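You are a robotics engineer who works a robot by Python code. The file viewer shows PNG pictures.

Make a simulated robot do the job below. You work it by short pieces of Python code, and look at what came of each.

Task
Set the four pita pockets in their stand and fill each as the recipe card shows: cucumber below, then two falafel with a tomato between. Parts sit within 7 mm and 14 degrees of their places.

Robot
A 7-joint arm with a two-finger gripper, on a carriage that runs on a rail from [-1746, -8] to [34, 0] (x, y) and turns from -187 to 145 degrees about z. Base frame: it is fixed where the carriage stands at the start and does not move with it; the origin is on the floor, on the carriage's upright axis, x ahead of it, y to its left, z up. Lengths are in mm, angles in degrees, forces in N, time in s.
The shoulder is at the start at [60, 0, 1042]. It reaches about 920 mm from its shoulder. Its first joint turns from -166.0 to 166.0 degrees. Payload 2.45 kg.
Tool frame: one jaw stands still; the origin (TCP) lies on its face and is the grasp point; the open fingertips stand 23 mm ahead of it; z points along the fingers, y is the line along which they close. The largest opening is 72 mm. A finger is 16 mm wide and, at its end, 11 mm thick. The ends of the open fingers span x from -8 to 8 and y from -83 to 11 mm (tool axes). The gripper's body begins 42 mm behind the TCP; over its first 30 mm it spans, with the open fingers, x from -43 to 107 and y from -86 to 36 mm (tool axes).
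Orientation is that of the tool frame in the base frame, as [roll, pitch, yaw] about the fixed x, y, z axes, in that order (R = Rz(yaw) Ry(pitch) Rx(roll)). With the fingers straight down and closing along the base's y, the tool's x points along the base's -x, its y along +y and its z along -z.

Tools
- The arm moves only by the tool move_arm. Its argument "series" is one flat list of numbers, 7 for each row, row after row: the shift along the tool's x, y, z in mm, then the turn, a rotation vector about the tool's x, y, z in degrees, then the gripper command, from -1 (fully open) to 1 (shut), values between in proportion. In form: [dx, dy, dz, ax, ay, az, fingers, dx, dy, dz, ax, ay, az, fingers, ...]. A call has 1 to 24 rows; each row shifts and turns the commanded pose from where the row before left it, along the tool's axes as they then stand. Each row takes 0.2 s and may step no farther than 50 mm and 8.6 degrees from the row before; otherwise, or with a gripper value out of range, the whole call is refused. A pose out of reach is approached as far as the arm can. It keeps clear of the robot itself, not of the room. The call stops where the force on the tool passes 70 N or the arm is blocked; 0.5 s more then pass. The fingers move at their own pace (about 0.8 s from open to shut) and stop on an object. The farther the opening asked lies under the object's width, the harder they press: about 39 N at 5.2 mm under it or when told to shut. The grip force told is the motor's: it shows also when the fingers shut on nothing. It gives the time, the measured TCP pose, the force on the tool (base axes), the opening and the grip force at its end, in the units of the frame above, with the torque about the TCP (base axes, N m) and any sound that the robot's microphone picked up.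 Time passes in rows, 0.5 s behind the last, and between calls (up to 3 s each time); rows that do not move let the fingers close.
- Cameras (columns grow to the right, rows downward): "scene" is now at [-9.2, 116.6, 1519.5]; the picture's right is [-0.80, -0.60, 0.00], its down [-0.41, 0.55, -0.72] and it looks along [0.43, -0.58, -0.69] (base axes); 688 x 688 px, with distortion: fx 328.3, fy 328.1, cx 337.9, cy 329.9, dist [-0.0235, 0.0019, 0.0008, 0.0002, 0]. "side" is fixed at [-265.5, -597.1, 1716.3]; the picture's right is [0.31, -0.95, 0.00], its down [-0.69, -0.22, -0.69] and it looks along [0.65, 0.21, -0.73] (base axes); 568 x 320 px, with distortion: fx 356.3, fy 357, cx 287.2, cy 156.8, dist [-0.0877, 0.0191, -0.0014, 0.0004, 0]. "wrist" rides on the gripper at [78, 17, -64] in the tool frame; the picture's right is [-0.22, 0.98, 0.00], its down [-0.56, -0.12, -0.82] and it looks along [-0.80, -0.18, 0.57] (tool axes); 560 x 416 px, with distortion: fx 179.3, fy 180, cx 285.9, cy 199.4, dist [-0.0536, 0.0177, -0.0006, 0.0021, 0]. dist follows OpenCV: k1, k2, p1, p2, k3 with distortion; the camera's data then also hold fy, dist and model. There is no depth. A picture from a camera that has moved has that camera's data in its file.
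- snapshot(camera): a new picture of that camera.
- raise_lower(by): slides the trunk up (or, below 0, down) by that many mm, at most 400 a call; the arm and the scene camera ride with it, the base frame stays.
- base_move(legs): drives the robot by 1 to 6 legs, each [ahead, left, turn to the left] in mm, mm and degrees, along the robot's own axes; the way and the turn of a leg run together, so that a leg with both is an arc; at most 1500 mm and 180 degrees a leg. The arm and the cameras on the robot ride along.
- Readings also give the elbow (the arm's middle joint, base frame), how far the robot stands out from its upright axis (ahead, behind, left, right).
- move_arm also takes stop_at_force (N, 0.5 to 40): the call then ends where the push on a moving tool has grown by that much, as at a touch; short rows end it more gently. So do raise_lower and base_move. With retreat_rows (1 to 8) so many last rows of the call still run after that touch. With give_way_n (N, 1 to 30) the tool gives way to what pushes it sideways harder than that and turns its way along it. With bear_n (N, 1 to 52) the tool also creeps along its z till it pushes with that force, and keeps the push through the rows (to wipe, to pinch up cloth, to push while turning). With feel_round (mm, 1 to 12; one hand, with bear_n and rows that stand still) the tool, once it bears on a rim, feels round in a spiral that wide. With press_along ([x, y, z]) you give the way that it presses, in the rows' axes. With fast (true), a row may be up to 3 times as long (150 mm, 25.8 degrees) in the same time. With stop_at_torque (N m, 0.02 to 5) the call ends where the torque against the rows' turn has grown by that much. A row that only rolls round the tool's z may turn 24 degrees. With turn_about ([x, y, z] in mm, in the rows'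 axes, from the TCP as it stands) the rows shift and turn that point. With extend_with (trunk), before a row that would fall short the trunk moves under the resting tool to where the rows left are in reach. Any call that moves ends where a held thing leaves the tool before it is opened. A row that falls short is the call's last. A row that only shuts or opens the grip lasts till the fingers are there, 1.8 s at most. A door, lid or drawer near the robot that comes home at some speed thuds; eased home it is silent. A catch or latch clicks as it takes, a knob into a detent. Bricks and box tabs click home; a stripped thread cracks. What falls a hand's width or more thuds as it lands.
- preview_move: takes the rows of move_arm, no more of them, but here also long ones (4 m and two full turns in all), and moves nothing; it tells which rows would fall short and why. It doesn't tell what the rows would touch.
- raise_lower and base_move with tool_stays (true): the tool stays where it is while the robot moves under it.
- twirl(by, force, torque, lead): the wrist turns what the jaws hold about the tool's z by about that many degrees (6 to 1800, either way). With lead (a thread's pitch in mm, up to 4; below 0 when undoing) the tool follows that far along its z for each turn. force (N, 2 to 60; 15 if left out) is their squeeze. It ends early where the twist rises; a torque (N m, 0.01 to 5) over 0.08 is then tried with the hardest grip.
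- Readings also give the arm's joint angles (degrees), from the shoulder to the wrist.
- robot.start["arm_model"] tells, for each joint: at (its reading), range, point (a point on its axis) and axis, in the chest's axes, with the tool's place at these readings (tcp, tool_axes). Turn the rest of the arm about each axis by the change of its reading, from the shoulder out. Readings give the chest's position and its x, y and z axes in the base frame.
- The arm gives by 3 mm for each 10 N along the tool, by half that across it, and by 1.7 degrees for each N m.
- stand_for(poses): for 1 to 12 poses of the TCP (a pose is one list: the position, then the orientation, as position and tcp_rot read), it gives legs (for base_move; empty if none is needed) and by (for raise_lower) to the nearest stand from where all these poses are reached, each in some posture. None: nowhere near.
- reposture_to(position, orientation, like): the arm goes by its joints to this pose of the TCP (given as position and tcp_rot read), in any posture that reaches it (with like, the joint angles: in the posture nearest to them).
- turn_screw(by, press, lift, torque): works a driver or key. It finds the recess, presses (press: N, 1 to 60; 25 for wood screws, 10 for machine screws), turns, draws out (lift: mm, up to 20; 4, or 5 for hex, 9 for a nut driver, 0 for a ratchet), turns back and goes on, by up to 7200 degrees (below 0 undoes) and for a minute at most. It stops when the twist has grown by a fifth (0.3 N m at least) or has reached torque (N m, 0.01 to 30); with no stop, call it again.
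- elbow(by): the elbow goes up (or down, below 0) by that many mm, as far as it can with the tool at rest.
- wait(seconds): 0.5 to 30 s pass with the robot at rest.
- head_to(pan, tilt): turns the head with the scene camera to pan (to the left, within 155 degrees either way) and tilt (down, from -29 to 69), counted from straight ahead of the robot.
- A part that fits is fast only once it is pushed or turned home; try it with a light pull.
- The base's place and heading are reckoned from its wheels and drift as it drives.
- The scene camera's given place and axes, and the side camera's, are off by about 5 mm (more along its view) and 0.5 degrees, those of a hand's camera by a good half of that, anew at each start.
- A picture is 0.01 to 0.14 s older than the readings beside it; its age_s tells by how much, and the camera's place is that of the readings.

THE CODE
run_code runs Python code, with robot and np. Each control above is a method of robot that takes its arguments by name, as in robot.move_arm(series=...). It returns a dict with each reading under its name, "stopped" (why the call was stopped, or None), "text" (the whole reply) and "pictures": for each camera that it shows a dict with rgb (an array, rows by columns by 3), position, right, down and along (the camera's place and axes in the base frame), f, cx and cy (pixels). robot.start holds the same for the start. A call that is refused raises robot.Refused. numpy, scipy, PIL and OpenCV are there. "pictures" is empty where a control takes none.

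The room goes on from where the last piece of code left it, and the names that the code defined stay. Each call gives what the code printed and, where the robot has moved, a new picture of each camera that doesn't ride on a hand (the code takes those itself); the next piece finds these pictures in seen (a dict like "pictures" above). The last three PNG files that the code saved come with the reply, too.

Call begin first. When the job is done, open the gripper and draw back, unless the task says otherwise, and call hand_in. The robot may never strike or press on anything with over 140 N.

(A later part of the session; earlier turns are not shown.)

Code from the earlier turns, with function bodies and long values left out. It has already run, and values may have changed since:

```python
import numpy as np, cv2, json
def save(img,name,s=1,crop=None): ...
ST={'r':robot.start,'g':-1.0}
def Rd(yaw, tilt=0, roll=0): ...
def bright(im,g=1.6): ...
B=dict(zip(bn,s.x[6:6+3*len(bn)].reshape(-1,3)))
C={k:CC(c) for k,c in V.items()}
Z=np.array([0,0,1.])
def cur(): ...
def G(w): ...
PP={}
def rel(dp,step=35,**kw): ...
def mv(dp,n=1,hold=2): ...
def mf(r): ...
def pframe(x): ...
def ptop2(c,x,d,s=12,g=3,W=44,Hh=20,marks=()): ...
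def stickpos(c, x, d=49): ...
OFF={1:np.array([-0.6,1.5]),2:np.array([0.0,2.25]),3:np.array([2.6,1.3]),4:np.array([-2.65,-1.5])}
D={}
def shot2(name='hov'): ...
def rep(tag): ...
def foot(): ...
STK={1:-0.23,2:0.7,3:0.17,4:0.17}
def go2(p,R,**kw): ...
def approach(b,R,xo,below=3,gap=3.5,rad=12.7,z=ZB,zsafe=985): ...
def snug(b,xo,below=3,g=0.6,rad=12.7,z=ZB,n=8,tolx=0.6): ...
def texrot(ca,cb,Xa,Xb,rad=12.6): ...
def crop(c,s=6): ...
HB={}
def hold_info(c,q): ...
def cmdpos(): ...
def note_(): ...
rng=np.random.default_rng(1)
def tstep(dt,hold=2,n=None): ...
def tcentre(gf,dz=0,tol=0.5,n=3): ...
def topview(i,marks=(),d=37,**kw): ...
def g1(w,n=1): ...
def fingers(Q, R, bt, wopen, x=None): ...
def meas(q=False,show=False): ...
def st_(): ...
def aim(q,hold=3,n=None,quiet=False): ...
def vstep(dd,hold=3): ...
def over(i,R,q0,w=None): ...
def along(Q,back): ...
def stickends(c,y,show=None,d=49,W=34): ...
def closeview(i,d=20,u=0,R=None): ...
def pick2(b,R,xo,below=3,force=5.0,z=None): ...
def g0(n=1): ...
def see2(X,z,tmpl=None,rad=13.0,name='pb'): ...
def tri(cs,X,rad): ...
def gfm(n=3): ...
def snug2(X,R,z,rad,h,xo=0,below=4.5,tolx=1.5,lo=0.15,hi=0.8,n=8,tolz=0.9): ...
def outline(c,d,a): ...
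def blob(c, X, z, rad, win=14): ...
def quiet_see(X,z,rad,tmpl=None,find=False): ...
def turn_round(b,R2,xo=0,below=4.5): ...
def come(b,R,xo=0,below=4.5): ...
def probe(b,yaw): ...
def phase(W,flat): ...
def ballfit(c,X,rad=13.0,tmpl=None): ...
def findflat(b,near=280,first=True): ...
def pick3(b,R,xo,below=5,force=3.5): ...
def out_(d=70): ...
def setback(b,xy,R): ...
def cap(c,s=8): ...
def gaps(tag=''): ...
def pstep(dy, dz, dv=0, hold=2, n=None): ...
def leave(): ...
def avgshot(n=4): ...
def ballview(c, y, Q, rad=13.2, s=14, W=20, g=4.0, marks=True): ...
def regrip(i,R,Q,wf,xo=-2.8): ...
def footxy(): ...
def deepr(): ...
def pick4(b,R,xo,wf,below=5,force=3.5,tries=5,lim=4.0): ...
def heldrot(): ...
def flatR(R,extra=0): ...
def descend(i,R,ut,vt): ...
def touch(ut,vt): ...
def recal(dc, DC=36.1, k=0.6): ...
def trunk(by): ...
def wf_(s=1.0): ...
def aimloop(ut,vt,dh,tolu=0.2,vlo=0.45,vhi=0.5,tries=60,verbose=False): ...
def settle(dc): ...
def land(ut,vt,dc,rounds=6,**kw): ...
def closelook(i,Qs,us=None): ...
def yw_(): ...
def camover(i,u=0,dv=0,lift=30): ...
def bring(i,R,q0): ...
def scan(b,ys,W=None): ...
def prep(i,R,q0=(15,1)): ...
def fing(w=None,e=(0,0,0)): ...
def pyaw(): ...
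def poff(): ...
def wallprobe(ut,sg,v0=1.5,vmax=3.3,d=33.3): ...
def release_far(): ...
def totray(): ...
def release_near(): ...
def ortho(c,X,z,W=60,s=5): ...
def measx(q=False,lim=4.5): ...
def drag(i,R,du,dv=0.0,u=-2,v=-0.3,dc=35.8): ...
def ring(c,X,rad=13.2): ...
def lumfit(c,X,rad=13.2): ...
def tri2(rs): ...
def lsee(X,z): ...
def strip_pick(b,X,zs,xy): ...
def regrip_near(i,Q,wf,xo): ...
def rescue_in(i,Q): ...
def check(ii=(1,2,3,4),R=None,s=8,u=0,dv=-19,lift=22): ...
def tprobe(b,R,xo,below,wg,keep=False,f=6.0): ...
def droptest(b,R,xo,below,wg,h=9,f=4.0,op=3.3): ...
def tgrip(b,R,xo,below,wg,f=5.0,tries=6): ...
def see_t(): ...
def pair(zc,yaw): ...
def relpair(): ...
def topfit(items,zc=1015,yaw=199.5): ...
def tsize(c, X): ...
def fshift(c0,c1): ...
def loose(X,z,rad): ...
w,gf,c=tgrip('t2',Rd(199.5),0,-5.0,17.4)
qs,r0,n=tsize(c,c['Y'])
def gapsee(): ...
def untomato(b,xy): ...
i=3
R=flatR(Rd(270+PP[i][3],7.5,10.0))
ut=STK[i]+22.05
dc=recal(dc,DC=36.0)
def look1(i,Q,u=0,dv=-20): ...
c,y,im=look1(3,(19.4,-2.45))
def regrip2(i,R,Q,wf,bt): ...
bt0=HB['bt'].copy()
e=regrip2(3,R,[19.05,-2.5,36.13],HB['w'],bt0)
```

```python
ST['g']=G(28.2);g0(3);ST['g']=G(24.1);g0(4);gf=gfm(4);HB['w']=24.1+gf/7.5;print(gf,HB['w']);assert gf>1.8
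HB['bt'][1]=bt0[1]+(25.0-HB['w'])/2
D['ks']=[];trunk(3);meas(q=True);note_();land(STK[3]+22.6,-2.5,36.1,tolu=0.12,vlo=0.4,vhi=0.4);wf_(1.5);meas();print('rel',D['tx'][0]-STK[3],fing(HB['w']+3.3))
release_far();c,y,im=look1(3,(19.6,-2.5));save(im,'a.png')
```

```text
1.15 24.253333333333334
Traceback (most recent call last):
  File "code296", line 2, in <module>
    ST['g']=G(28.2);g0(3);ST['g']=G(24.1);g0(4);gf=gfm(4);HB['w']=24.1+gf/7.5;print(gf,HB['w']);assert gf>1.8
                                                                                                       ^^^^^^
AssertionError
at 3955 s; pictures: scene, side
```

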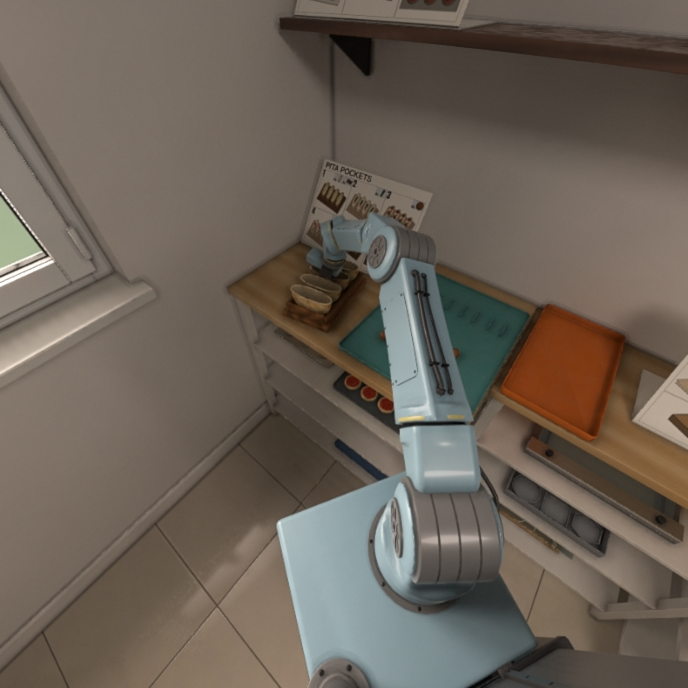

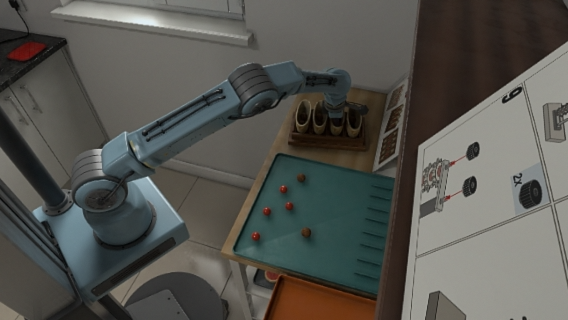

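```python
ST['g']=G(28.0);g0(3);ST['g']=G(23.2);g0(4);gf=gfm(4);print(gf,23.2+gf/7.5);assert gf>2.5
HB['bt'][1]=-12.5;trunk(3);meas();pstep(0,-20,hold=1);meas();leave();trunk(-5)
setback('f2',(350,-520),Rd(205,7.5,13));W=scan('f2',(205,));
pick4('f2',Rd(205,7.5,11.5),3.0,24.0,below=4.5,lim=2.5,tries=6);print(HB['rot'],HB['w'])
```

```text
8.025 24.27
  ball [14.43 -3.29 32.63] F [0, 0, 0] pita [ 3.53 -0.01] yaw -0.77 roll [-0.  -0.1]
  ball [11.14 -3.21 14.36] F [0, 0, 0] pita [ 3.47 -0.12] yaw -0.66 roll [-0.4 -0. ]
set down [  4.6 -11.7  17.2] [ 349.5 -519.9  876.3] (array([0.4, 0.2, 0.3]), 0.95)
  yaw 205 width 23.55 before [ -0.5 -14.   19.8] after [ -1.5 -12.3  19.8]
gf 7.6 width 24.54 before [  2.78 -13.39  20.1 ] [ 0.9 -0.3 -0.3] held [  2.27 -12.2   19.79] [-4.1 -0.5 -1.1]
gf 1.9 width 24.34 before [  2.83 -13.61  19.74] [-0.1  0.2  0.7] held [  2.28 -12.7   19.48] [-4.1 -0.3 -0.9]
gf 3.3 width 24.31 before [  3.19 -13.15  20.13] [0.2 0.3 0.2] held [  2.48 -12.51  19.9 ] [-3.5 -0.4 -0.8]
gf 3.9 width 24.36 before [  3.13 -13.18  19.97] [0.  0.1 0.2] held [  2.4  -12.45  19.72] [-4.  -0.4 -0.8]
gf 4.0 width 24.43 before [  2.51 -13.37  19.84] [ 0.3 -0.1  0.1] held [  2.3  -12.39  19.61] [-4.6  0.  -0.5]
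gf 3.9 width 24.49 before [  3.26 -13.01  19.95] [ 0.3 -0.5 -0.2] held [  2.92 -12.26  19.75] [-3.8 -0.1 -0.2]
Traceback (most recent call last):
  File "code297", line 5, in <module>
    pick4('f2',Rd(205,7.5,11.5),3.0,24.0,below=4.5,lim=2.5,tries=6);print(HB['rot'],HB['w'])
    ~~~~~^^^^^^^^^^^^^^^^^^^^^^^^^^^^^^^^^^^^^^^^^^^^^^^^^^^^^^^^^^
  File "code176", line 13, in pick4
    else: raise Exception('no clean grip')
          ^^^^^^^^^^^^^^^^^^^^^^^^^^^^^^^^
Exception: no clean grip
at 4033 s; pictures: scene, side
```

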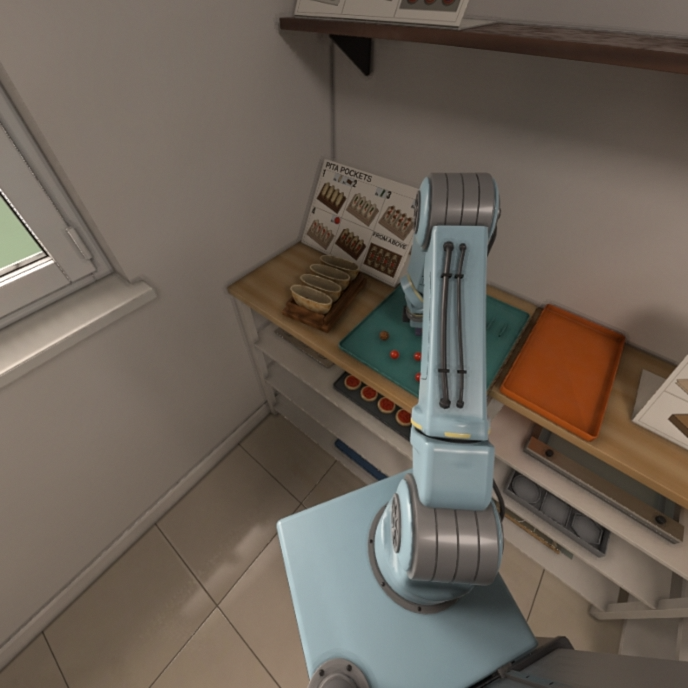

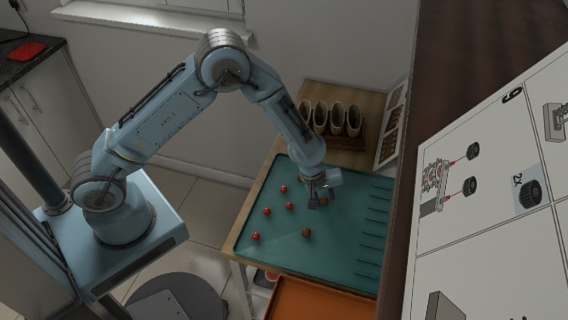

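```python
ST['g']=G(33);g0(3);tstep([0,2,0]);rel(50*Z,q=True)
def tm(w,n=1):
    ST['g']=G(w);t0=robot.wait(seconds=0.5)['time'];r=g0(n);return round(r['time']-t0,2),r['width']
tm(24.5)
for a,b in ((24.5,26.0),(24.5,27.2),(24.5,27.8),(24.5,28.2),(24.5,30),(24.5,34),(28.2,24.1),(28.0,23.2),(27,25.5)):
    tm(40);tm(a);print(a,b,tm(b))
```

```text
24.5 26.0 (0.9, 25.9)
24.5 27.2 (0.6, 27.5)
24.5 27.8 (0.4, 28.1)
24.5 28.2 (0.6, 27.9)
24.5 30 (0.6, 30.2)
24.5 34 (0.7, 34.1)
28.2 24.1 (0.6, 24.1)
28.0 23.2 (0.5, 23.2)
27 25.5 (0.9, 25.3)
at 4067 s; pictures: scene, side
```

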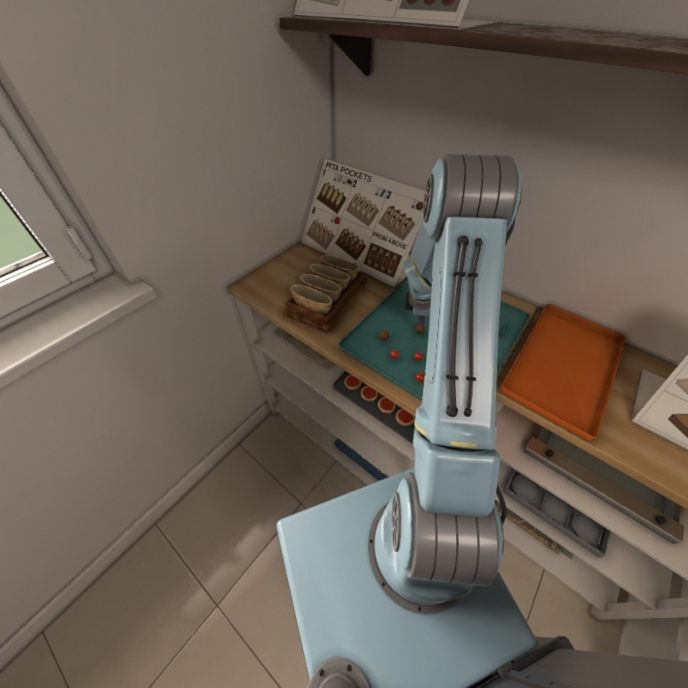

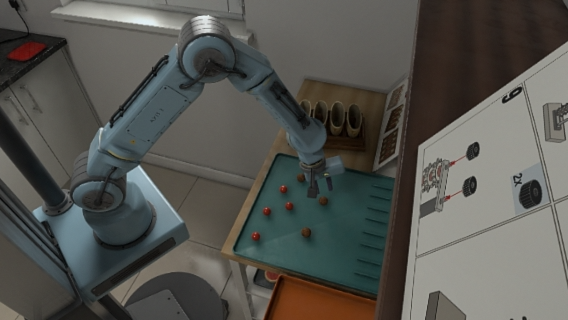

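```python
come('f2',Rd(205));c=snug2(B['f2'],Rd(205),876.3,13.2,12.3,lo=0.05,hi=0.6,n=12)
def tm(w,n=1):
    ST['g']=G(w);t0=robot.wait(seconds=0.5)['time'];r=g0(n);return (w,round(r['time']-t0,2),r['width'],r['grasp_force'])
for a,b in ((23.4,27.0),(23.5,27.1),(23.2,26.9),(23.6,27.3),(23.6,27.3),(23.2,26.9),(22.8,27.0),(23.2,28.2)):
    print(tm(a),tm(b))
```

```text
(23.4, 0.6, 23.9, 2.7) (27.0, 0.6, 27.4, 0.1)
(23.5, 0.6, 24.2, 3.1) (27.1, 0.6, 26.6, 0.1)
(23.2, 0.3, 23.7, 3.6) (26.9, 0.7, 26.9, 0.0)
(23.6, 0.6, 24.1, 0.8) (27.3, 0.6, 27.3, 0.1)
(23.6, 0.7, 23.9, 3.1) (27.3, 0.6, 26.7, 0.2)
(23.2, 0.6, 24.2, 4.4) (26.9, 0.6, 26.9, 0.0)
(22.8, 1.2, 23.8, 4.8) (27.0, 0.7, 27.0, 0.5)
(23.2, 0.5, 24.1, 4.4) (28.2, 0.6, 27.8, 0.0)
at 4091 s; pictures: scene, side
```

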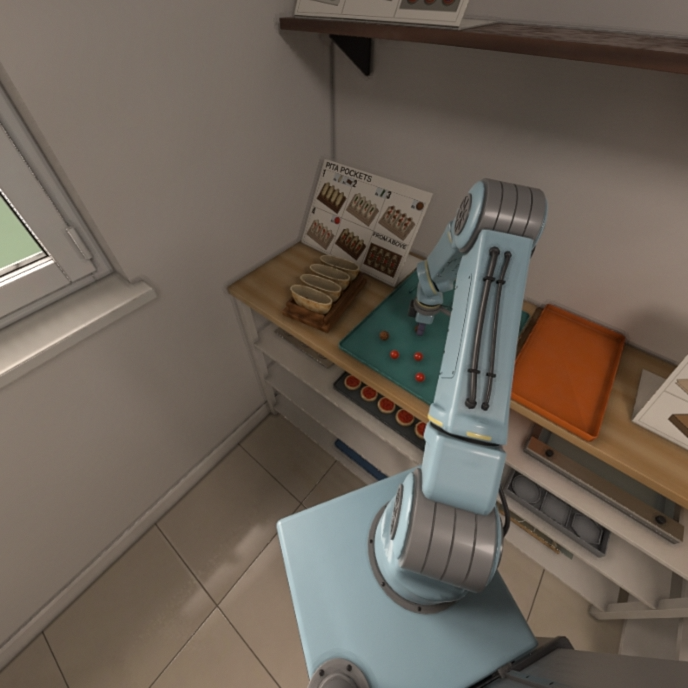

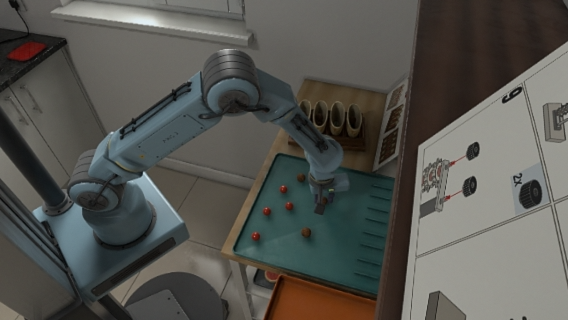

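```python
ST['g']=G(33);g0(3);pick4('f2',Rd(205),0,23.8,force=4.5,lim=4,tries=5);rel(10*Z,step=4,q=True);rel(40*Z,q=True)
R=flatR(Rd(270));Xf=np.array([B['t1'][0]-42,B['t1'][1],876.3]);go2(Xf+[0,0,45]-R@HB['bt'],R);go2(Xf+[0,0,3]-R@HB['bt'],R,step=8)
def wit():
    c=loose(B['t1'],875.0,11.4);B['t1']=c['Y'];return c['q']
for k in range(8):
    q=wit();print(q.round(2))
    if abs(q[1]+52.4)<0.5 and abs(q[0])<2:break
    mv(R@[0.7*q[0],0.9*(q[1]+52.4),0],2,hold=2)
for k in range(6):
    trunk(-1.0);wf_(0.8)
    if mf(ST['r'])[2]>0.5:break
q0=wit();out=[]
for k in range(14):
    for w,n in ((28.2,3),(23.4+0.3*(k%3-1),4)):
        ST['g']=G(w);t0=ST['r']['time'];r=g0(n);dt=r['time']-t0
        if n==4:gfm(4)
        q=wit();out.append((w,round(dt,1),round(q[1]-q0[1],1)))
    if abs(q[1]-q0[1])>1.0:break
print(out)
```

```text
gf 3.9 width 23.71 before [ -0.1  -13.15  19.53] [ 0.   0.5 -0.3] held [ -0.62 -11.99  19.53] [-1.  -0.7 -1.8]
bt [ -0.62 -12.42  19.53]
[ -0.1  -54.89  24.65]
[ -0.56 -53.    24.67]
[ -0.62 -53.12  24.68]
[  0.05 -52.33  24.65]
Traceback (most recent call last):
  File "code300", line 18, in <module>
    q=wit();out.append((w,round(dt,1),round(q[1]-q0[1],1)))
  File "code300", line 5, in wit
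    c=loose(B['t1'],875.0,11.4);B['t1']=c['Y'];return c['q']
  File "code289", line 3, in loose
    c=shot2('pb');o,d,r,r0,n,e=ballfit(c,X,rad);Y=o+d*(z-o[2])/d[2];p,R1=c['tcp'];c['Y']=Y;c['q']=R1.T@(Y-p);return c
                               ~~~~~~~^^^^^^^^^
  File "code162", line 5, in ballfit
    assert m.sum()>8,'no outline'
           ^^^^^^^^^
AssertionError: no outline
at 4127 s; pictures: scene, side
```

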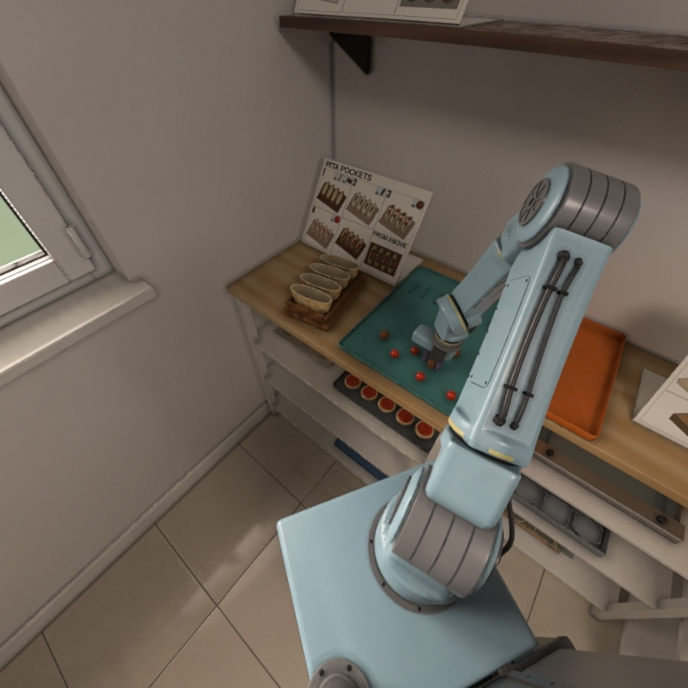

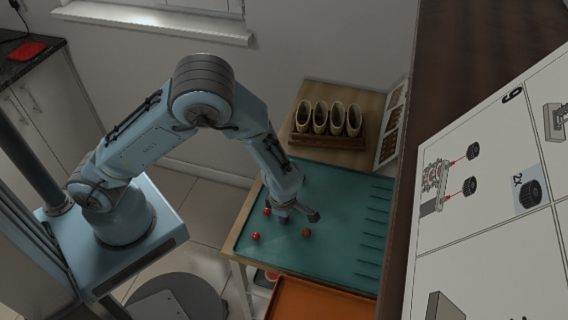

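```python
print(out,w,n,dt,k,q0);c=shot2();Y=blob(c,B['t1']+[14,0,0],875.0,11.4,win=18);c=loose(Y,875.0,11.4);print(c['q'],c['Y']-B['t1']);B['t1']=c['Y'];save(bright(c['rgb'],1.4)[90:230,130:350],'a.png',4)
```

```text
[(28.2, 1.0, np.float64(-0.9)), (23.099999999999998, 1.2, np.float64(-0.8)), (28.2, 1.0, np.float64(-0.8)), (23.4, 1.2, np.float64(-0.8)), (28.2, 1.0, np.float64(-0.7)), (23.7, 1.2, np.float64(-0.9)), (28.2, 1.0, np.float64(-0.8)), (23.099999999999998, 1.6, np.float64(-0.7))] 28.2 3 1.199999999999818 4 [  0.78 -51.72  21.67]
[  8.79 -69.47  22.04] [17.   -9.08  0.  ]
at 4127 s; pictures: a.png
```

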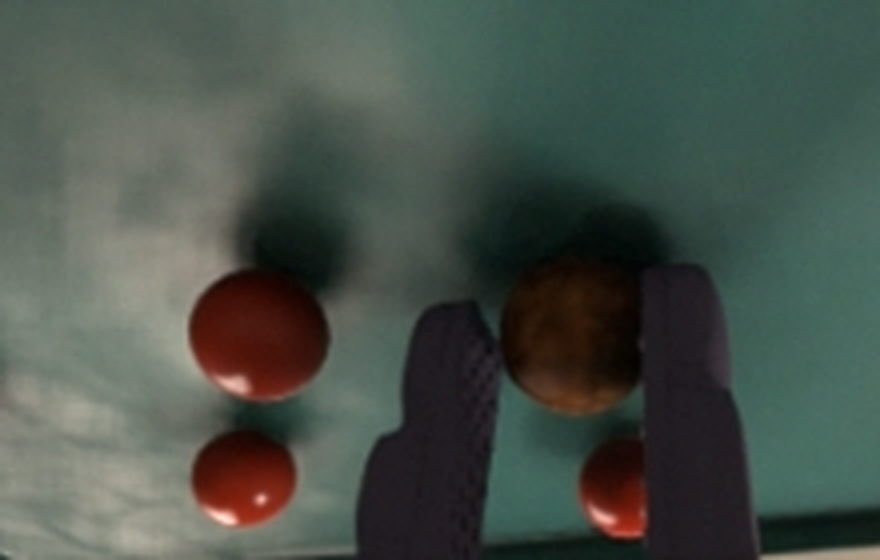

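```python
def gset(w,s=0.6):
    ST['g']=G(w);t0=ST['r']['time'];r=g0(1);dt=r['time']-t0;wf_(s);return dt
def towit(dist=52.9):
    gset(23.2);trunk(3)
    for k in range(10):
        q=wit()
        if abs(q[1]+dist)<0.45 and abs(q[0])<2:break
        e=R@[0.7*q[0],0.9*(q[1]+dist),0];mv(e,int(np.ceil(np.linalg.norm(e)/4)),hold=2)
    for k in range(6):
        trunk(-1.0);wf_(0.8)
        if mf(ST['r'])[2]>0.5:break
    return wit()
q0=towit();print(q0);out=[]
for k in range(45):
    for w in (27.2,23.3):
        dt=gset(w)
        try: q=wit();d_=round(float(q[1]-q0[1]),1)
        except AssertionError: d_=99
        out.append((w,round(dt,1),d_))
        if abs(d_)>1.5:break
    if abs(d_)>1.5:break
print(k,out)
```

```text
[  1.25 -53.08  21.  ]
44 [(27.2, 0.5, -0.1), (23.3, 0.3, 0.1), (27.2, 0.5, -0.2), (23.3, 0.7, 0.5), (27.2, 0.5, 0.3), (23.3, 0.6, 0.6), (27.2, 0.7, 0.5), (23.3, 0.7, 0.3), (27.2, 0.5, 0.1), (23.3, 0.5, 0.3), (27.2, 0.6, 0.2), (23.3, 0.7, 0.5), (27.2, 0.7, 0.2), (23.3, 0.5, 0.4), (27.2, 0.5, 0.3), (23.3, 0.6, 0.3), (27.2, 0.7, 0.3), (23.3, 0.7, 0.2), (27.2, 0.4, 0.4), (23.3, 0.4, 0.4), (27.2, 0.5, 0.2), (23.3, 0.5, 0.5), (27.2, 0.6, 0.2), (23.3, 0.5, 0.4), (27.2, 0.7, 0.3), (23.3, 0.7, 0.3), (27.2, 0.5, 0.2), (23.3, 0.3, 0.3), (27.2, 0.5, 0.3), (23.3, 0.3, 0.3), (27.2, 0.6, 0.3), (23.3, 0.5, 0.4), (27.2, 0.7, 0.4), (23.3, 0.5, 0.2), (27.2, 0.7, 0.4), (23.3, 0.5, 0.5), (27.2, 0.3, 0.3), (23.3, 0.5, 0.3), (27.2, 0.6, 0.2), (23.3, 0.7, 0.4), (27.2, 0.7, 0.0), (23.3, 0.5, 0.4), (27.2, 0.5, -0.0), (23.3, 0.6, 0.3), (27.2, 0.7, 0.2), (23.3, 0.5, 0.2), (27.2, 0.7, 0.1), (23.3, 0.4, 0.3), (27.2, 0.5, 0.3), (23.3, 0.5, 0.2), (27.2, 0.6, 0.1), (23.3, 0.7, 0.2), (27.2, 0.5, 0.2), (23.3, 0.4, 0.3), (27.2, 0.7, 0.0), (23.3, 0.5, 0.2), (27.2, 0.5, 0.2), (23.3,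 0.3, 0.3), (27.2, 0.6, 0.1), (23.3, 0.5, 0.2), (27.2, 0.7, 0.1), (23.3, 0.5, 0.2), (27.2, 0.7, 0.1), (23.3, 0.5, 0.3), (27.2, 0.5, 0.1), (23.3, 0.8, 0.3), (27.2, 0.8, 0.4), (23.3, 0.7, 0.2), (27.2, 0.6, 0.2), (23.3, 0.5, 0.3), (27.2, 0.5, 0.1), (23.3, 0.7, 0.3), (27.2, 0.7, 0.2), (23.3, 0.5, 0.4), (27.2, 0.6, 0.2), (23.3, 0.5, 0.3), (27.2, 0.3, 0.1), (23.3, 0.5, 0.3), (27.2, 0.7, 0.2), (23.3, 0.7, 0.2), (27.2, 0.6, 0.1), (23.3, 0.5, 0.4), (27.2, 0.5, 0.2), (23.3, 0.7, 0.3), (27.2, 0.7, 0.1), (23.3, 0.6, 0.2), (27.2, 0.5, 0.2), (23.3, 0.5, 0.2), (27.2, 0.5, 0.1), (23.3, 0.3, 0.3)]
at 4240 s; pictures: scene, side
```

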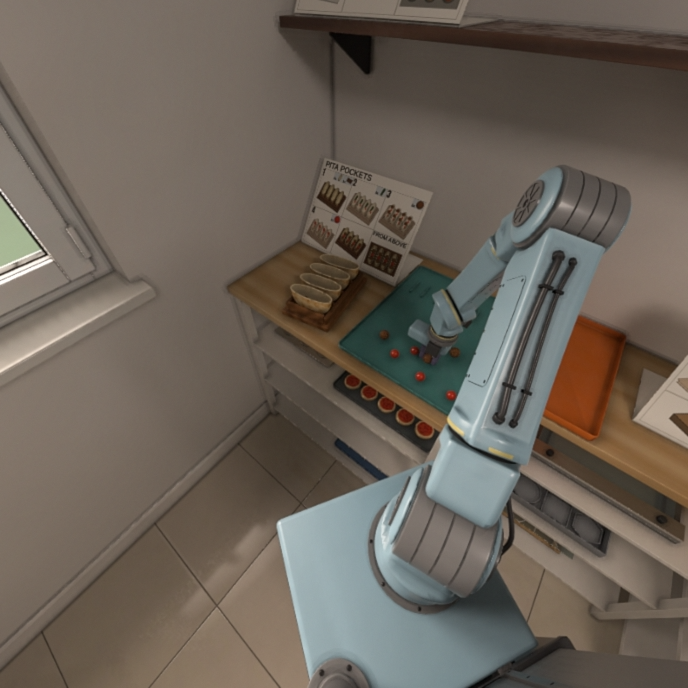

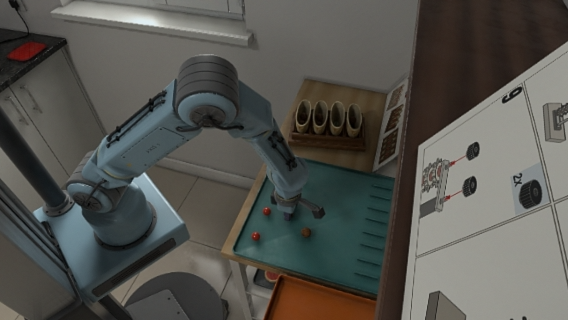

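```python
def trial(fn,n):
    q0=wit();dts=[]
    for k in range(n):
        for w in (27.2,23.3):
            dts.append(round(fn(w),1))
            try: d_=float(wit()[1]-q0[1])
            except AssertionError: d_=99
            if abs(d_)>1.5: print('SWING at',k,w,dts[-6:]);return False
    print('none in',n,'longest',max(dts));return True
def fa(w):
    dt=gset(w);g0(1);g0(3);return dt
def fb(w):
    ST['g']=G(w);t0=ST['r']['time'];r=g0(4);return r['time']-t0
if trial(fa,30): trial(fb,30)
```

```text
SWING at 9 27.2 [0.6, 0.7, 0.6, 0.6, 0.9, 0.9]
at 4283 s; pictures: scene, side
```

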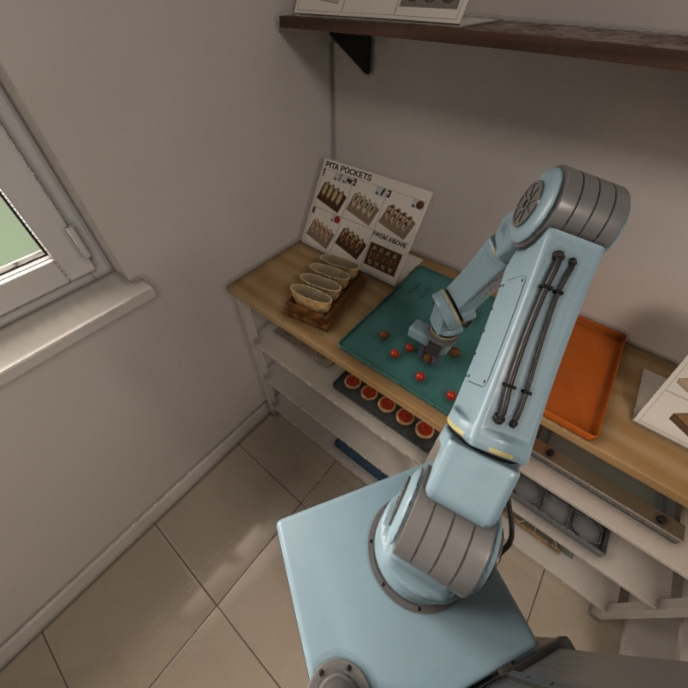

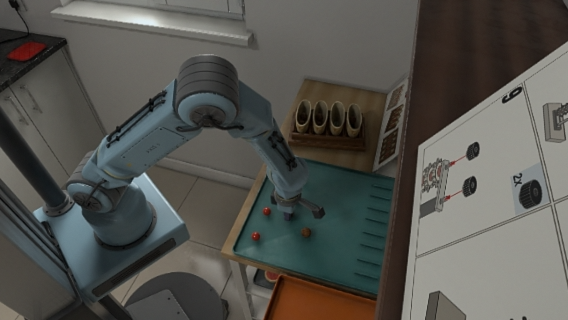

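```python
c=shot2();Y=blob(c,B['t1']+[14,0,0],875.0,11.4,win=18);c=loose(Y,875.0,11.4);print(c['q']);B['t1']=c['Y']
LOG=[]
def cyc(w,follow=True):
    dt=gset(w);t0=ST['r']['time'];g_=[ST['r']['grasp_force']];w_=[ST['r']['width']];d2=0
    if follow:
        r=g0(1);d2=r['time']-t0;g_.append(r['grasp_force']);w_.append(r['width']);t0=r['time'];r=g0(3);d3=r['time']-t0;g_.append(r['grasp_force']);w_.append(r['width'])
    LOG.append((w,round(dt,1),round(d2,1),round(d3,1) if follow else 0,round(np.mean(g_),1),round(np.mean(w_),1)))
for k in range(60):
    cyc(23.3);cyc(27.2)
A=np.array(LOG)
for nm,m in (('close',A[:,0]<25),('open',A[:,0]>25)):
    print(nm,[dict(zip(*[x.tolist() for x in np.unique(A[m,j],return_counts=True)])) for j in (1,2,3)],'gf',np.percentile(A[m,4],[0,10,50,90,100]),'w',np.percentile(A[m,5],[0,10,50,90,100]))
for j in np.where(A[:,1]>0.85)[0]: print(j,LOG[max(j-2,0):j+2])
```

```text
[  0.96 -67.97  21.24]
close [{0.6: 58, 0.8: 2}, {0.3: 60}, {0.7: 60}] gf [3.5  3.69 3.9  4.11 4.4 ] w [23.7  23.8  24.   24.11 24.4 ]
open [{0.6: 42, 0.7: 15, 0.8: 1, 0.9: 1, 1.0: 1}, {0.2: 1, 0.3: 59}, {0.7: 60}] gf [0.  0.  0.1 0.1 0.2] w [26.5 26.6 26.8 27.  27.1]
97 [(27.2, 0.7, 0.3, 0.7, np.float64(0.0), np.float64(27.1)), (23.3, 0.8, 0.3, 0.7, np.float64(3.8), np.float64(23.9)), (27.2, 0.9, 0.3, 0.7, np.float64(0.1), np.float64(27.1)), (23.3, 0.6, 0.3, 0.7, np.float64(4.4), np.float64(23.7))]
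107 [(27.2, 0.6, 0.3, 0.7, np.float64(0.1), np.float64(26.6)), (23.3, 0.6, 0.3, 0.7, np.float64(4.0), np.float64(23.9)), (27.2, 1.0, 0.2, 0.7, np.float64(0.1), np.float64(26.9)), (23.3, 0.6, 0.3, 0.7, np.float64(3.9), np.float64(23.8))]
at 4550 s; pictures: scene, side
```

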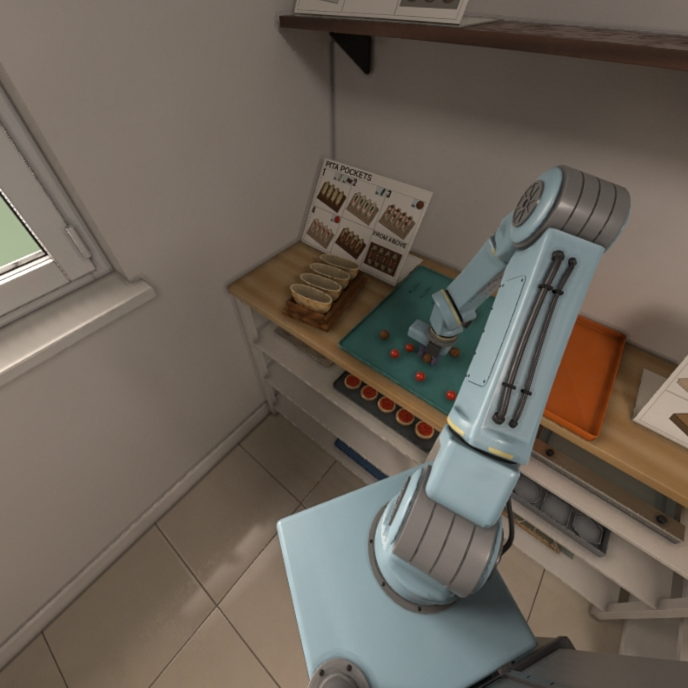

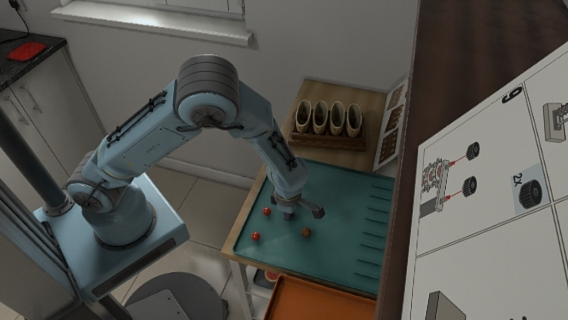

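```python
gset(33);tstep([0,2.5,0]);c=quiet_see(cur()[0]+R@[0,-15,19.5],876.3,13.2);B['f2']=c['Y'];rel(15*Z,step=5,q=True);rel(50*Z,q=True);print(B['f2'],ST['r']['trunk travel left (down, up)'])
come('f1',Rd(199.5));W=scan('f1',(199.5,))
pick4('f1',Rd(199.5,7.5,11.5),3.0,24.4,below=4.5,lim=3.0,tries=5);print(HB['rot'],HB['w'])
```

```text
[ 276.85 -423.66  876.3 ] [-574.0, 16.0]
  yaw 199.5 width 23.79 before [  0.6 -13.4  20.5] after [  0.7 -12.4  20.5]
gf 3.6 width 24.41 before [  3.17 -12.98  19.72] [ 0.5 -0.1 -1.7] held [  2.99 -12.62  19.63] [-1.2 -0.2 -1.1]
bt [  2.99 -12.87  19.63]
[-1.2 -0.2 -1.1] 24.413333333333334
at 4571 s; pictures: scene, side
```

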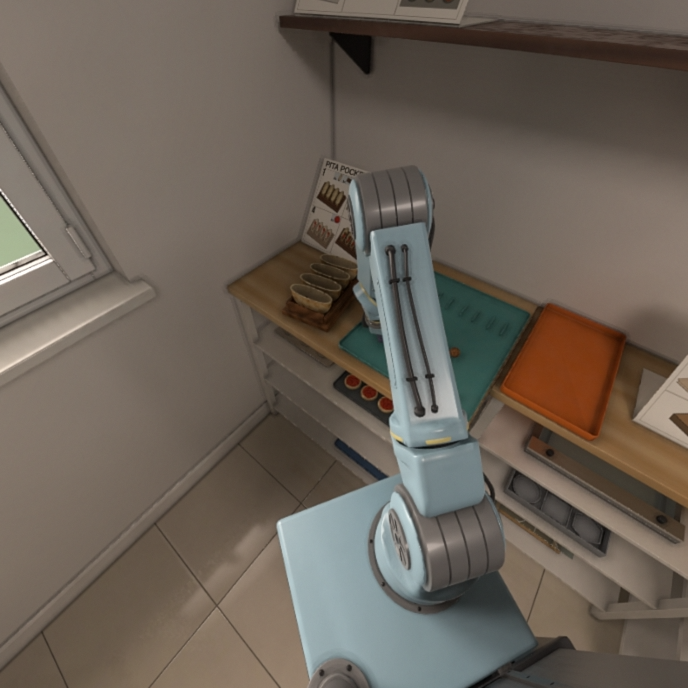

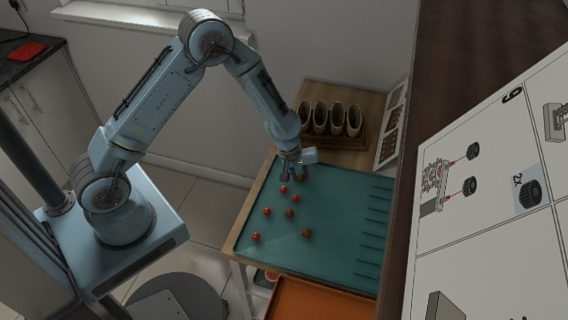

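```python
import inspect
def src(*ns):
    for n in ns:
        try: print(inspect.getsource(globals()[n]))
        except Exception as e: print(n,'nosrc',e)
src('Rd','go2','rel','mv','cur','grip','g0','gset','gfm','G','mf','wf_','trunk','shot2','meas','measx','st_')
```

```text
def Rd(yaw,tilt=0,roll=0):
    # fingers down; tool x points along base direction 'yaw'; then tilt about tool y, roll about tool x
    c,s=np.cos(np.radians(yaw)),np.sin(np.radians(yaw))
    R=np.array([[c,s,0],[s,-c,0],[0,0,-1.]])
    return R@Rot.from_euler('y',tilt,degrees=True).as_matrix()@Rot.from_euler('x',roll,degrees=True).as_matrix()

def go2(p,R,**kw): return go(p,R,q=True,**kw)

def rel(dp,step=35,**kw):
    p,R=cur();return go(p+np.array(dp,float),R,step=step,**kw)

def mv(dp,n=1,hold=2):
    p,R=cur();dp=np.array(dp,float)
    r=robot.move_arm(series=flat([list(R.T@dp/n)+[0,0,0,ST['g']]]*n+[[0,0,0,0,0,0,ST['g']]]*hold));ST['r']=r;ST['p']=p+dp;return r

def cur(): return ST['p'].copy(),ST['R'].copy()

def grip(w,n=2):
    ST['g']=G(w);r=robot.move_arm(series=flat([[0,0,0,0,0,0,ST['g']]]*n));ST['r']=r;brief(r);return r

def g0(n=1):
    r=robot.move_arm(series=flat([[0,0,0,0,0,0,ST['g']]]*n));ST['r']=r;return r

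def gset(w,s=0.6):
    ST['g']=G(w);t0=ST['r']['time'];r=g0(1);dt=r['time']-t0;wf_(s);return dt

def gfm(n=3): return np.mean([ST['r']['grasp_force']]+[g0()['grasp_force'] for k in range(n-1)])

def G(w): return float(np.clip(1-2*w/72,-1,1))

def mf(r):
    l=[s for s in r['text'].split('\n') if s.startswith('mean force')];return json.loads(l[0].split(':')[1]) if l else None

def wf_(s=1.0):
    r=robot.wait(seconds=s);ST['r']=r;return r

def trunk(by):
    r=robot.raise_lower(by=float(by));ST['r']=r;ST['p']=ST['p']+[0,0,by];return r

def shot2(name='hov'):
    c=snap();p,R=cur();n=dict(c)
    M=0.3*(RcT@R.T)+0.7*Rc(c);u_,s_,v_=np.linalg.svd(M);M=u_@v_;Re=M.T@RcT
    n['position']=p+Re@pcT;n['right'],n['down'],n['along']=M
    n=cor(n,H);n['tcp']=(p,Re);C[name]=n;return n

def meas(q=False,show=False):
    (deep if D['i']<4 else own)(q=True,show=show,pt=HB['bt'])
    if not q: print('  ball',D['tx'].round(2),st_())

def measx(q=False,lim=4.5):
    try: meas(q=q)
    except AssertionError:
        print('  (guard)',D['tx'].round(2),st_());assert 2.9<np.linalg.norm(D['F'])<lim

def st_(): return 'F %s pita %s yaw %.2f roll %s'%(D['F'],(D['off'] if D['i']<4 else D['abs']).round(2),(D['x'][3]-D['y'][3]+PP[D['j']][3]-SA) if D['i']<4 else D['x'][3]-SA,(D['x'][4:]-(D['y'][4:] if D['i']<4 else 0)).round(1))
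at 4571 s; pictures: none, as the robot has not moved
```

```python
R=Rd(270+PP[3][3],7.5,11.5)
c,y,e=prep(3,R,(-10,0))
print(D['abs'],ST['r']['grasp_force'])
save(ptop2(c,y,49,marks=[(0,0)]),'a.png')
```

```text
turn in grip (array([-0.1, -0.1, -0.2]), 0.88) 3.4
fit 0.11 50 [   5.3  -19.2 -114.3]
stick [-26.2   20.5   -2.85] [-2.8 -0.  46.4 14. ]
[  2.26  -1.29 944.66] 3.4
at 4583 s; pictures: scene, side, a.png
```

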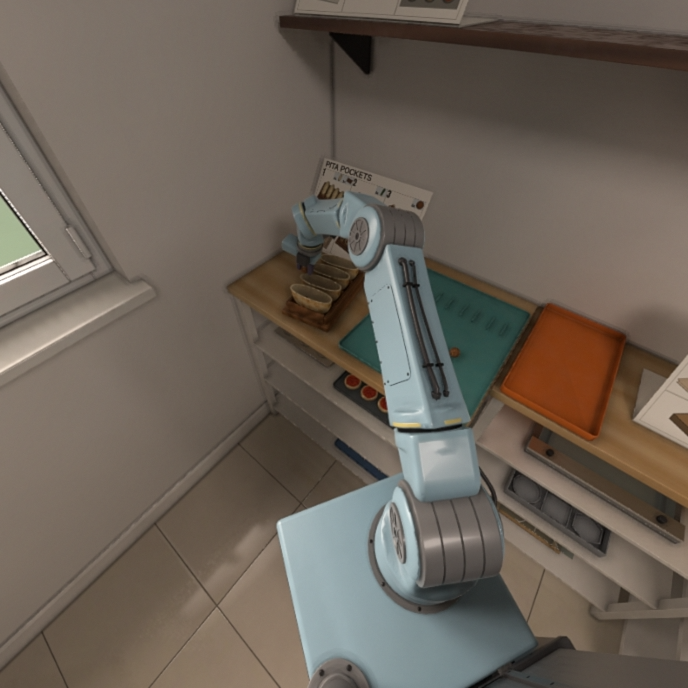

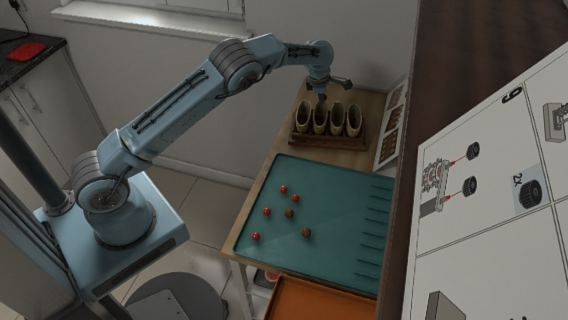

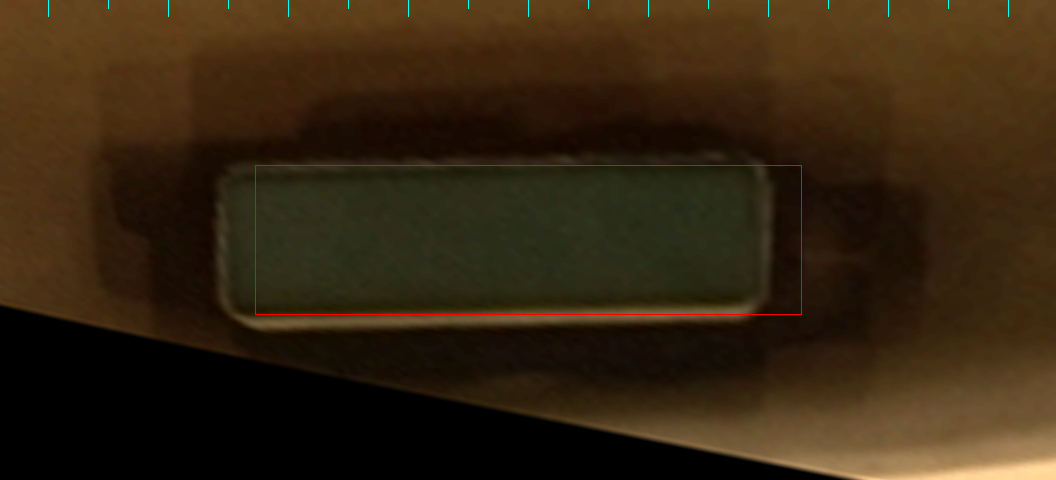

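```python
c,y,e=drag(3,R,4.5,u=-4,v=-0.3,dc=35.8)
print(OFF[3],stickpos(c,y))
save(ptop2(c,y,49,marks=[(0,0)]),'a.png')
```

```text
turn in grip (array([ 0.1, -0.3, -0.1]), 0.88) 3.6
  aim [-4.24 -0.3  33.  ] ball [-3.56  0.27 33.5 ] F [-0.13, 0.13, -0.42] pita [3.39 0.  ] yaw -0.80 roll [-0.2 -0.1]
  ball [-3.61  0.12 35.9 ] F [-0.12, -0.04, -0.03] pita [ 3.32 -0.02] yaw -1.36 roll [-0.3 -0.1]
  ball [-2.66  0.47 35.9 ] F [-0.05, -0.17, -0.06] pita [3.26 0.14] yaw -1.49 roll [-0.3 -0.1]
  ball [-1.17 -0.34 36.16] F [-0.22, -0.26, 0.69] pita [ 3.28 -0.01] yaw -1.60 roll [-0.2 -0.1]
  ball [-1.17 -0.35 36.17] F [0.16, -0.06, 1.18] pita [3.24 0.05] yaw -1.66 roll [-0.  -0.1]
  (guard) [-0.71 -0.18 36.18] F [-0.51, -0.36, 2.94] pita [3.31 0.25] yaw -1.78 roll [-0.2 -0.2]
  ball [ 0.81  0.47 36.33] F [-0.69, -0.83, 2.55] pita [3.46 0.29] yaw -1.59 roll [-0.2 -0.1]
turn in grip (array([-0.4,  0.5,  0.2]), 0.86) 3.3
fit 0.12 53 [  -1.5  -18.8 -114.1]
stick [-24.5   21.6   -1.45]
[3.45 0.19] [-1.4  0.3 46.  13.8]
at 4606 s; pictures: scene, side, a.png
```

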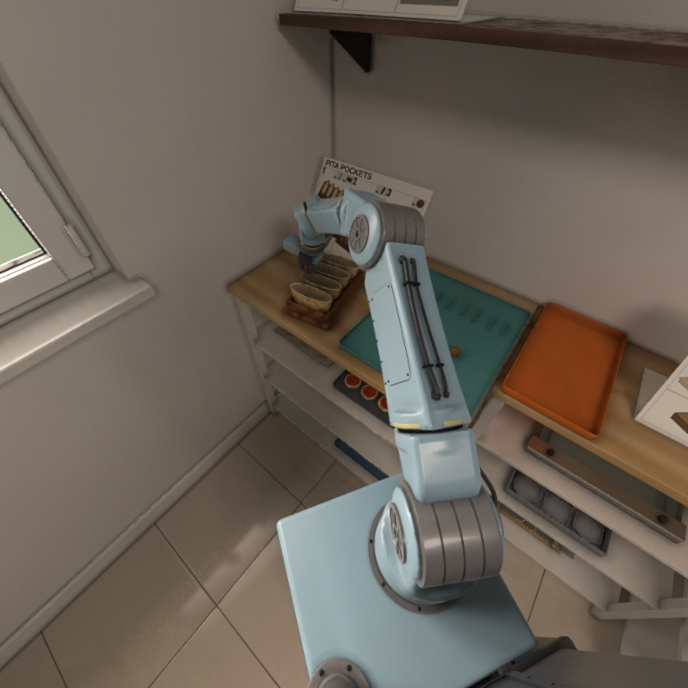

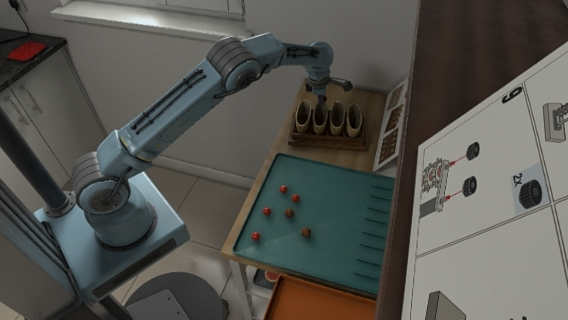

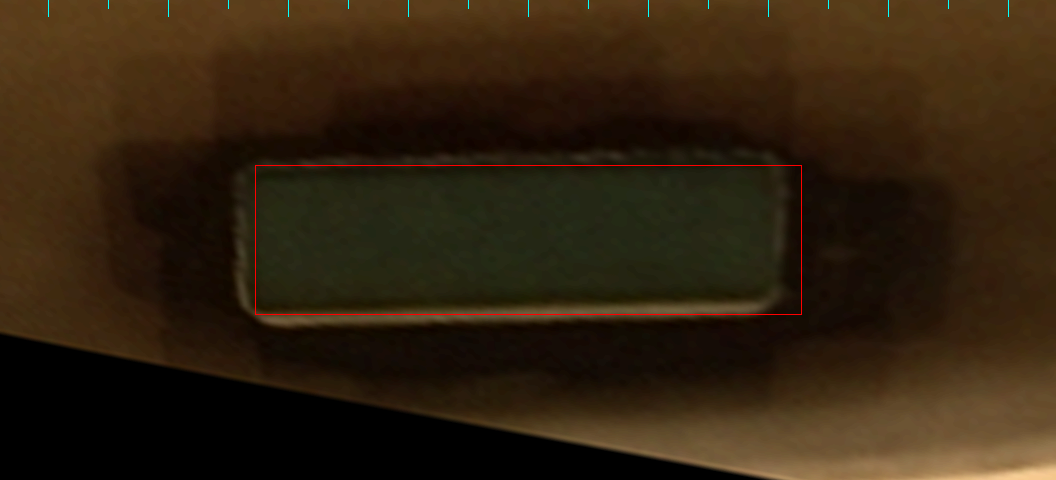

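```python
c,y,e=drag(3,R,3.6,u=-3,v=-0.3,dc=36.1)
print(OFF[3],stickpos(c,y))
save(ptop2(c,y,49,marks=[(0,0)]),'a.png')
```

```text
turn in grip (array([-0.1,  0.7,  0.1]), 0.88) 3.7
  aim [-3.24 -0.3  33.  ] ball [-3.69 -0.62 33.18] F [0.06, 0.11, -0.1] pita [3.5  0.11] yaw -1.59 roll [-0.1 -0.1]
  ball [-3.67 -0.74 36.14] F [-0.14, -0.4, 0.3] pita [3.52 0.13] yaw -1.55 roll [-0.1 -0.1]
  ball [-2.76 -0.29 36.11] F [0.13, 0.19, -0.03] pita [3.56 0.17] yaw -1.61 roll [-0.1 -0.1]
  ball [-2.25 -0.11 36.29] F [-0.53, -0.24, 1.97] pita [3.61 0.35] yaw -1.65 roll [-0.1 -0.2]
  ball [-0.99 -1.09 36.21] F [0.3, -0.09, 0.47] pita [3.66 0.16] yaw -1.59 roll [ 0.  -0.1]
  ball [ 0.27 -1.77 36.21] F [-0.12, 0.33, 0.09] pita [3.69 0.18] yaw -1.58 roll [-0.1 -0.1]
turn in grip (array([-0. ,  0.1, -0. ]), 0.87) 3.4
fit 0.12 51 [  -2.8  -18.4 -115.3]
stick [-24.3  22.1  -1.1]
[3.63 0.18] [-1. -0. 46. 14.]
at 4629 s; pictures: scene, side, a.png
```

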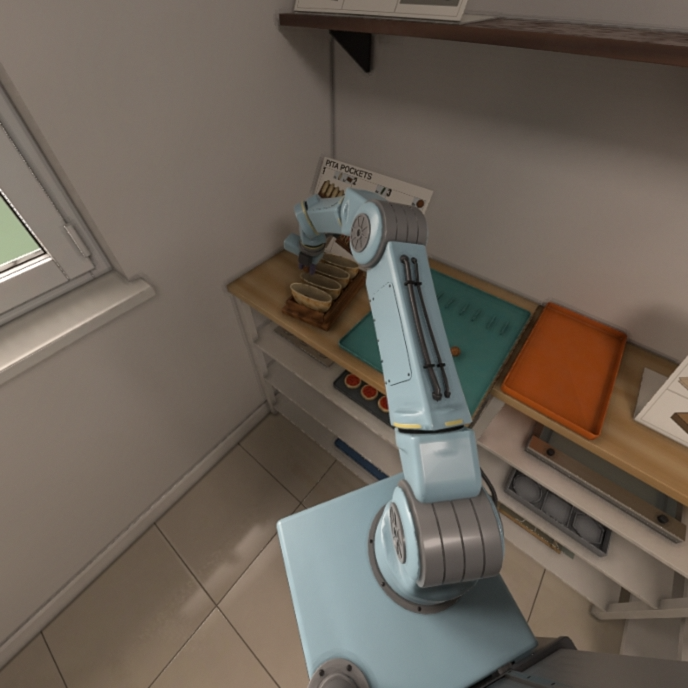

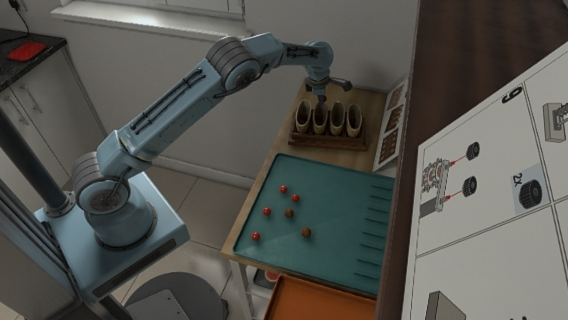

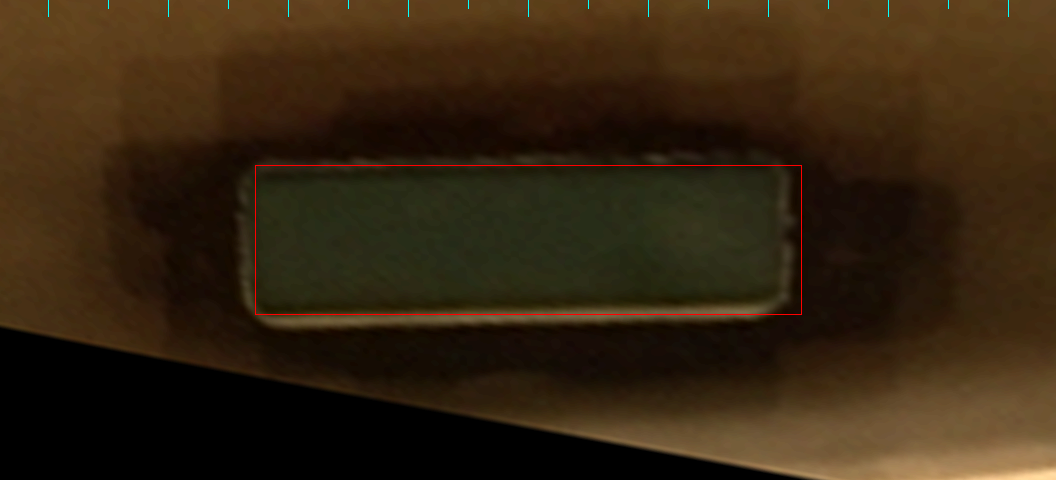

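```python
c,y,e=drag(3,R,3.0,u=-3,v=0.2,dc=36.45)
print(OFF[3],stickpos(c,y))
save(ptop2(c,y,49,marks=[(0,0)]),'a.png')
```

```text
turn in grip (array([-0.2, -0. ,  0.1]), 0.88) 2.8
  aim [-3.24  0.2  33.  ] ball [-2.24 -0.77 33.02] F [-0.16, 0.0, -0.22] pita [3.77 0.19] yaw -1.53 roll [-0.1 -0. ]
  ball [-2.23 -0.77 36.2 ] F [-0.33, 0.13, 0.45] pita [3.68 0.22] yaw -1.61 roll [-0.1 -0.1]
  ball [-2.56 -0.04 36.46] F [0.44, 0.06, 2.45] pita [3.66 0.31] yaw -1.61 roll [-0.3 -0.1]
  ball [-1.07  0.25 36.47] F [-0.88, -0.45, 1.96] pita [3.84 0.25] yaw -1.50 roll [-0.3 -0.1]
  ball [ 0.66 -0.46 36.37] F [-0.28, 0.26, 0.37] pita [3.81 0.21] yaw -1.59 roll [-0.2 -0.1]
turn in grip (array([0.4, 1. , 0. ]), 0.88) 3.3
fit 0.1 52 [  -1.9  -19.3 -114.6]
stick [-23.8   22.3   -0.75]
[3.87 0.21] [-0.7  0.2 45.8 14. ]
at 4650 s; pictures: scene, side, a.png
```

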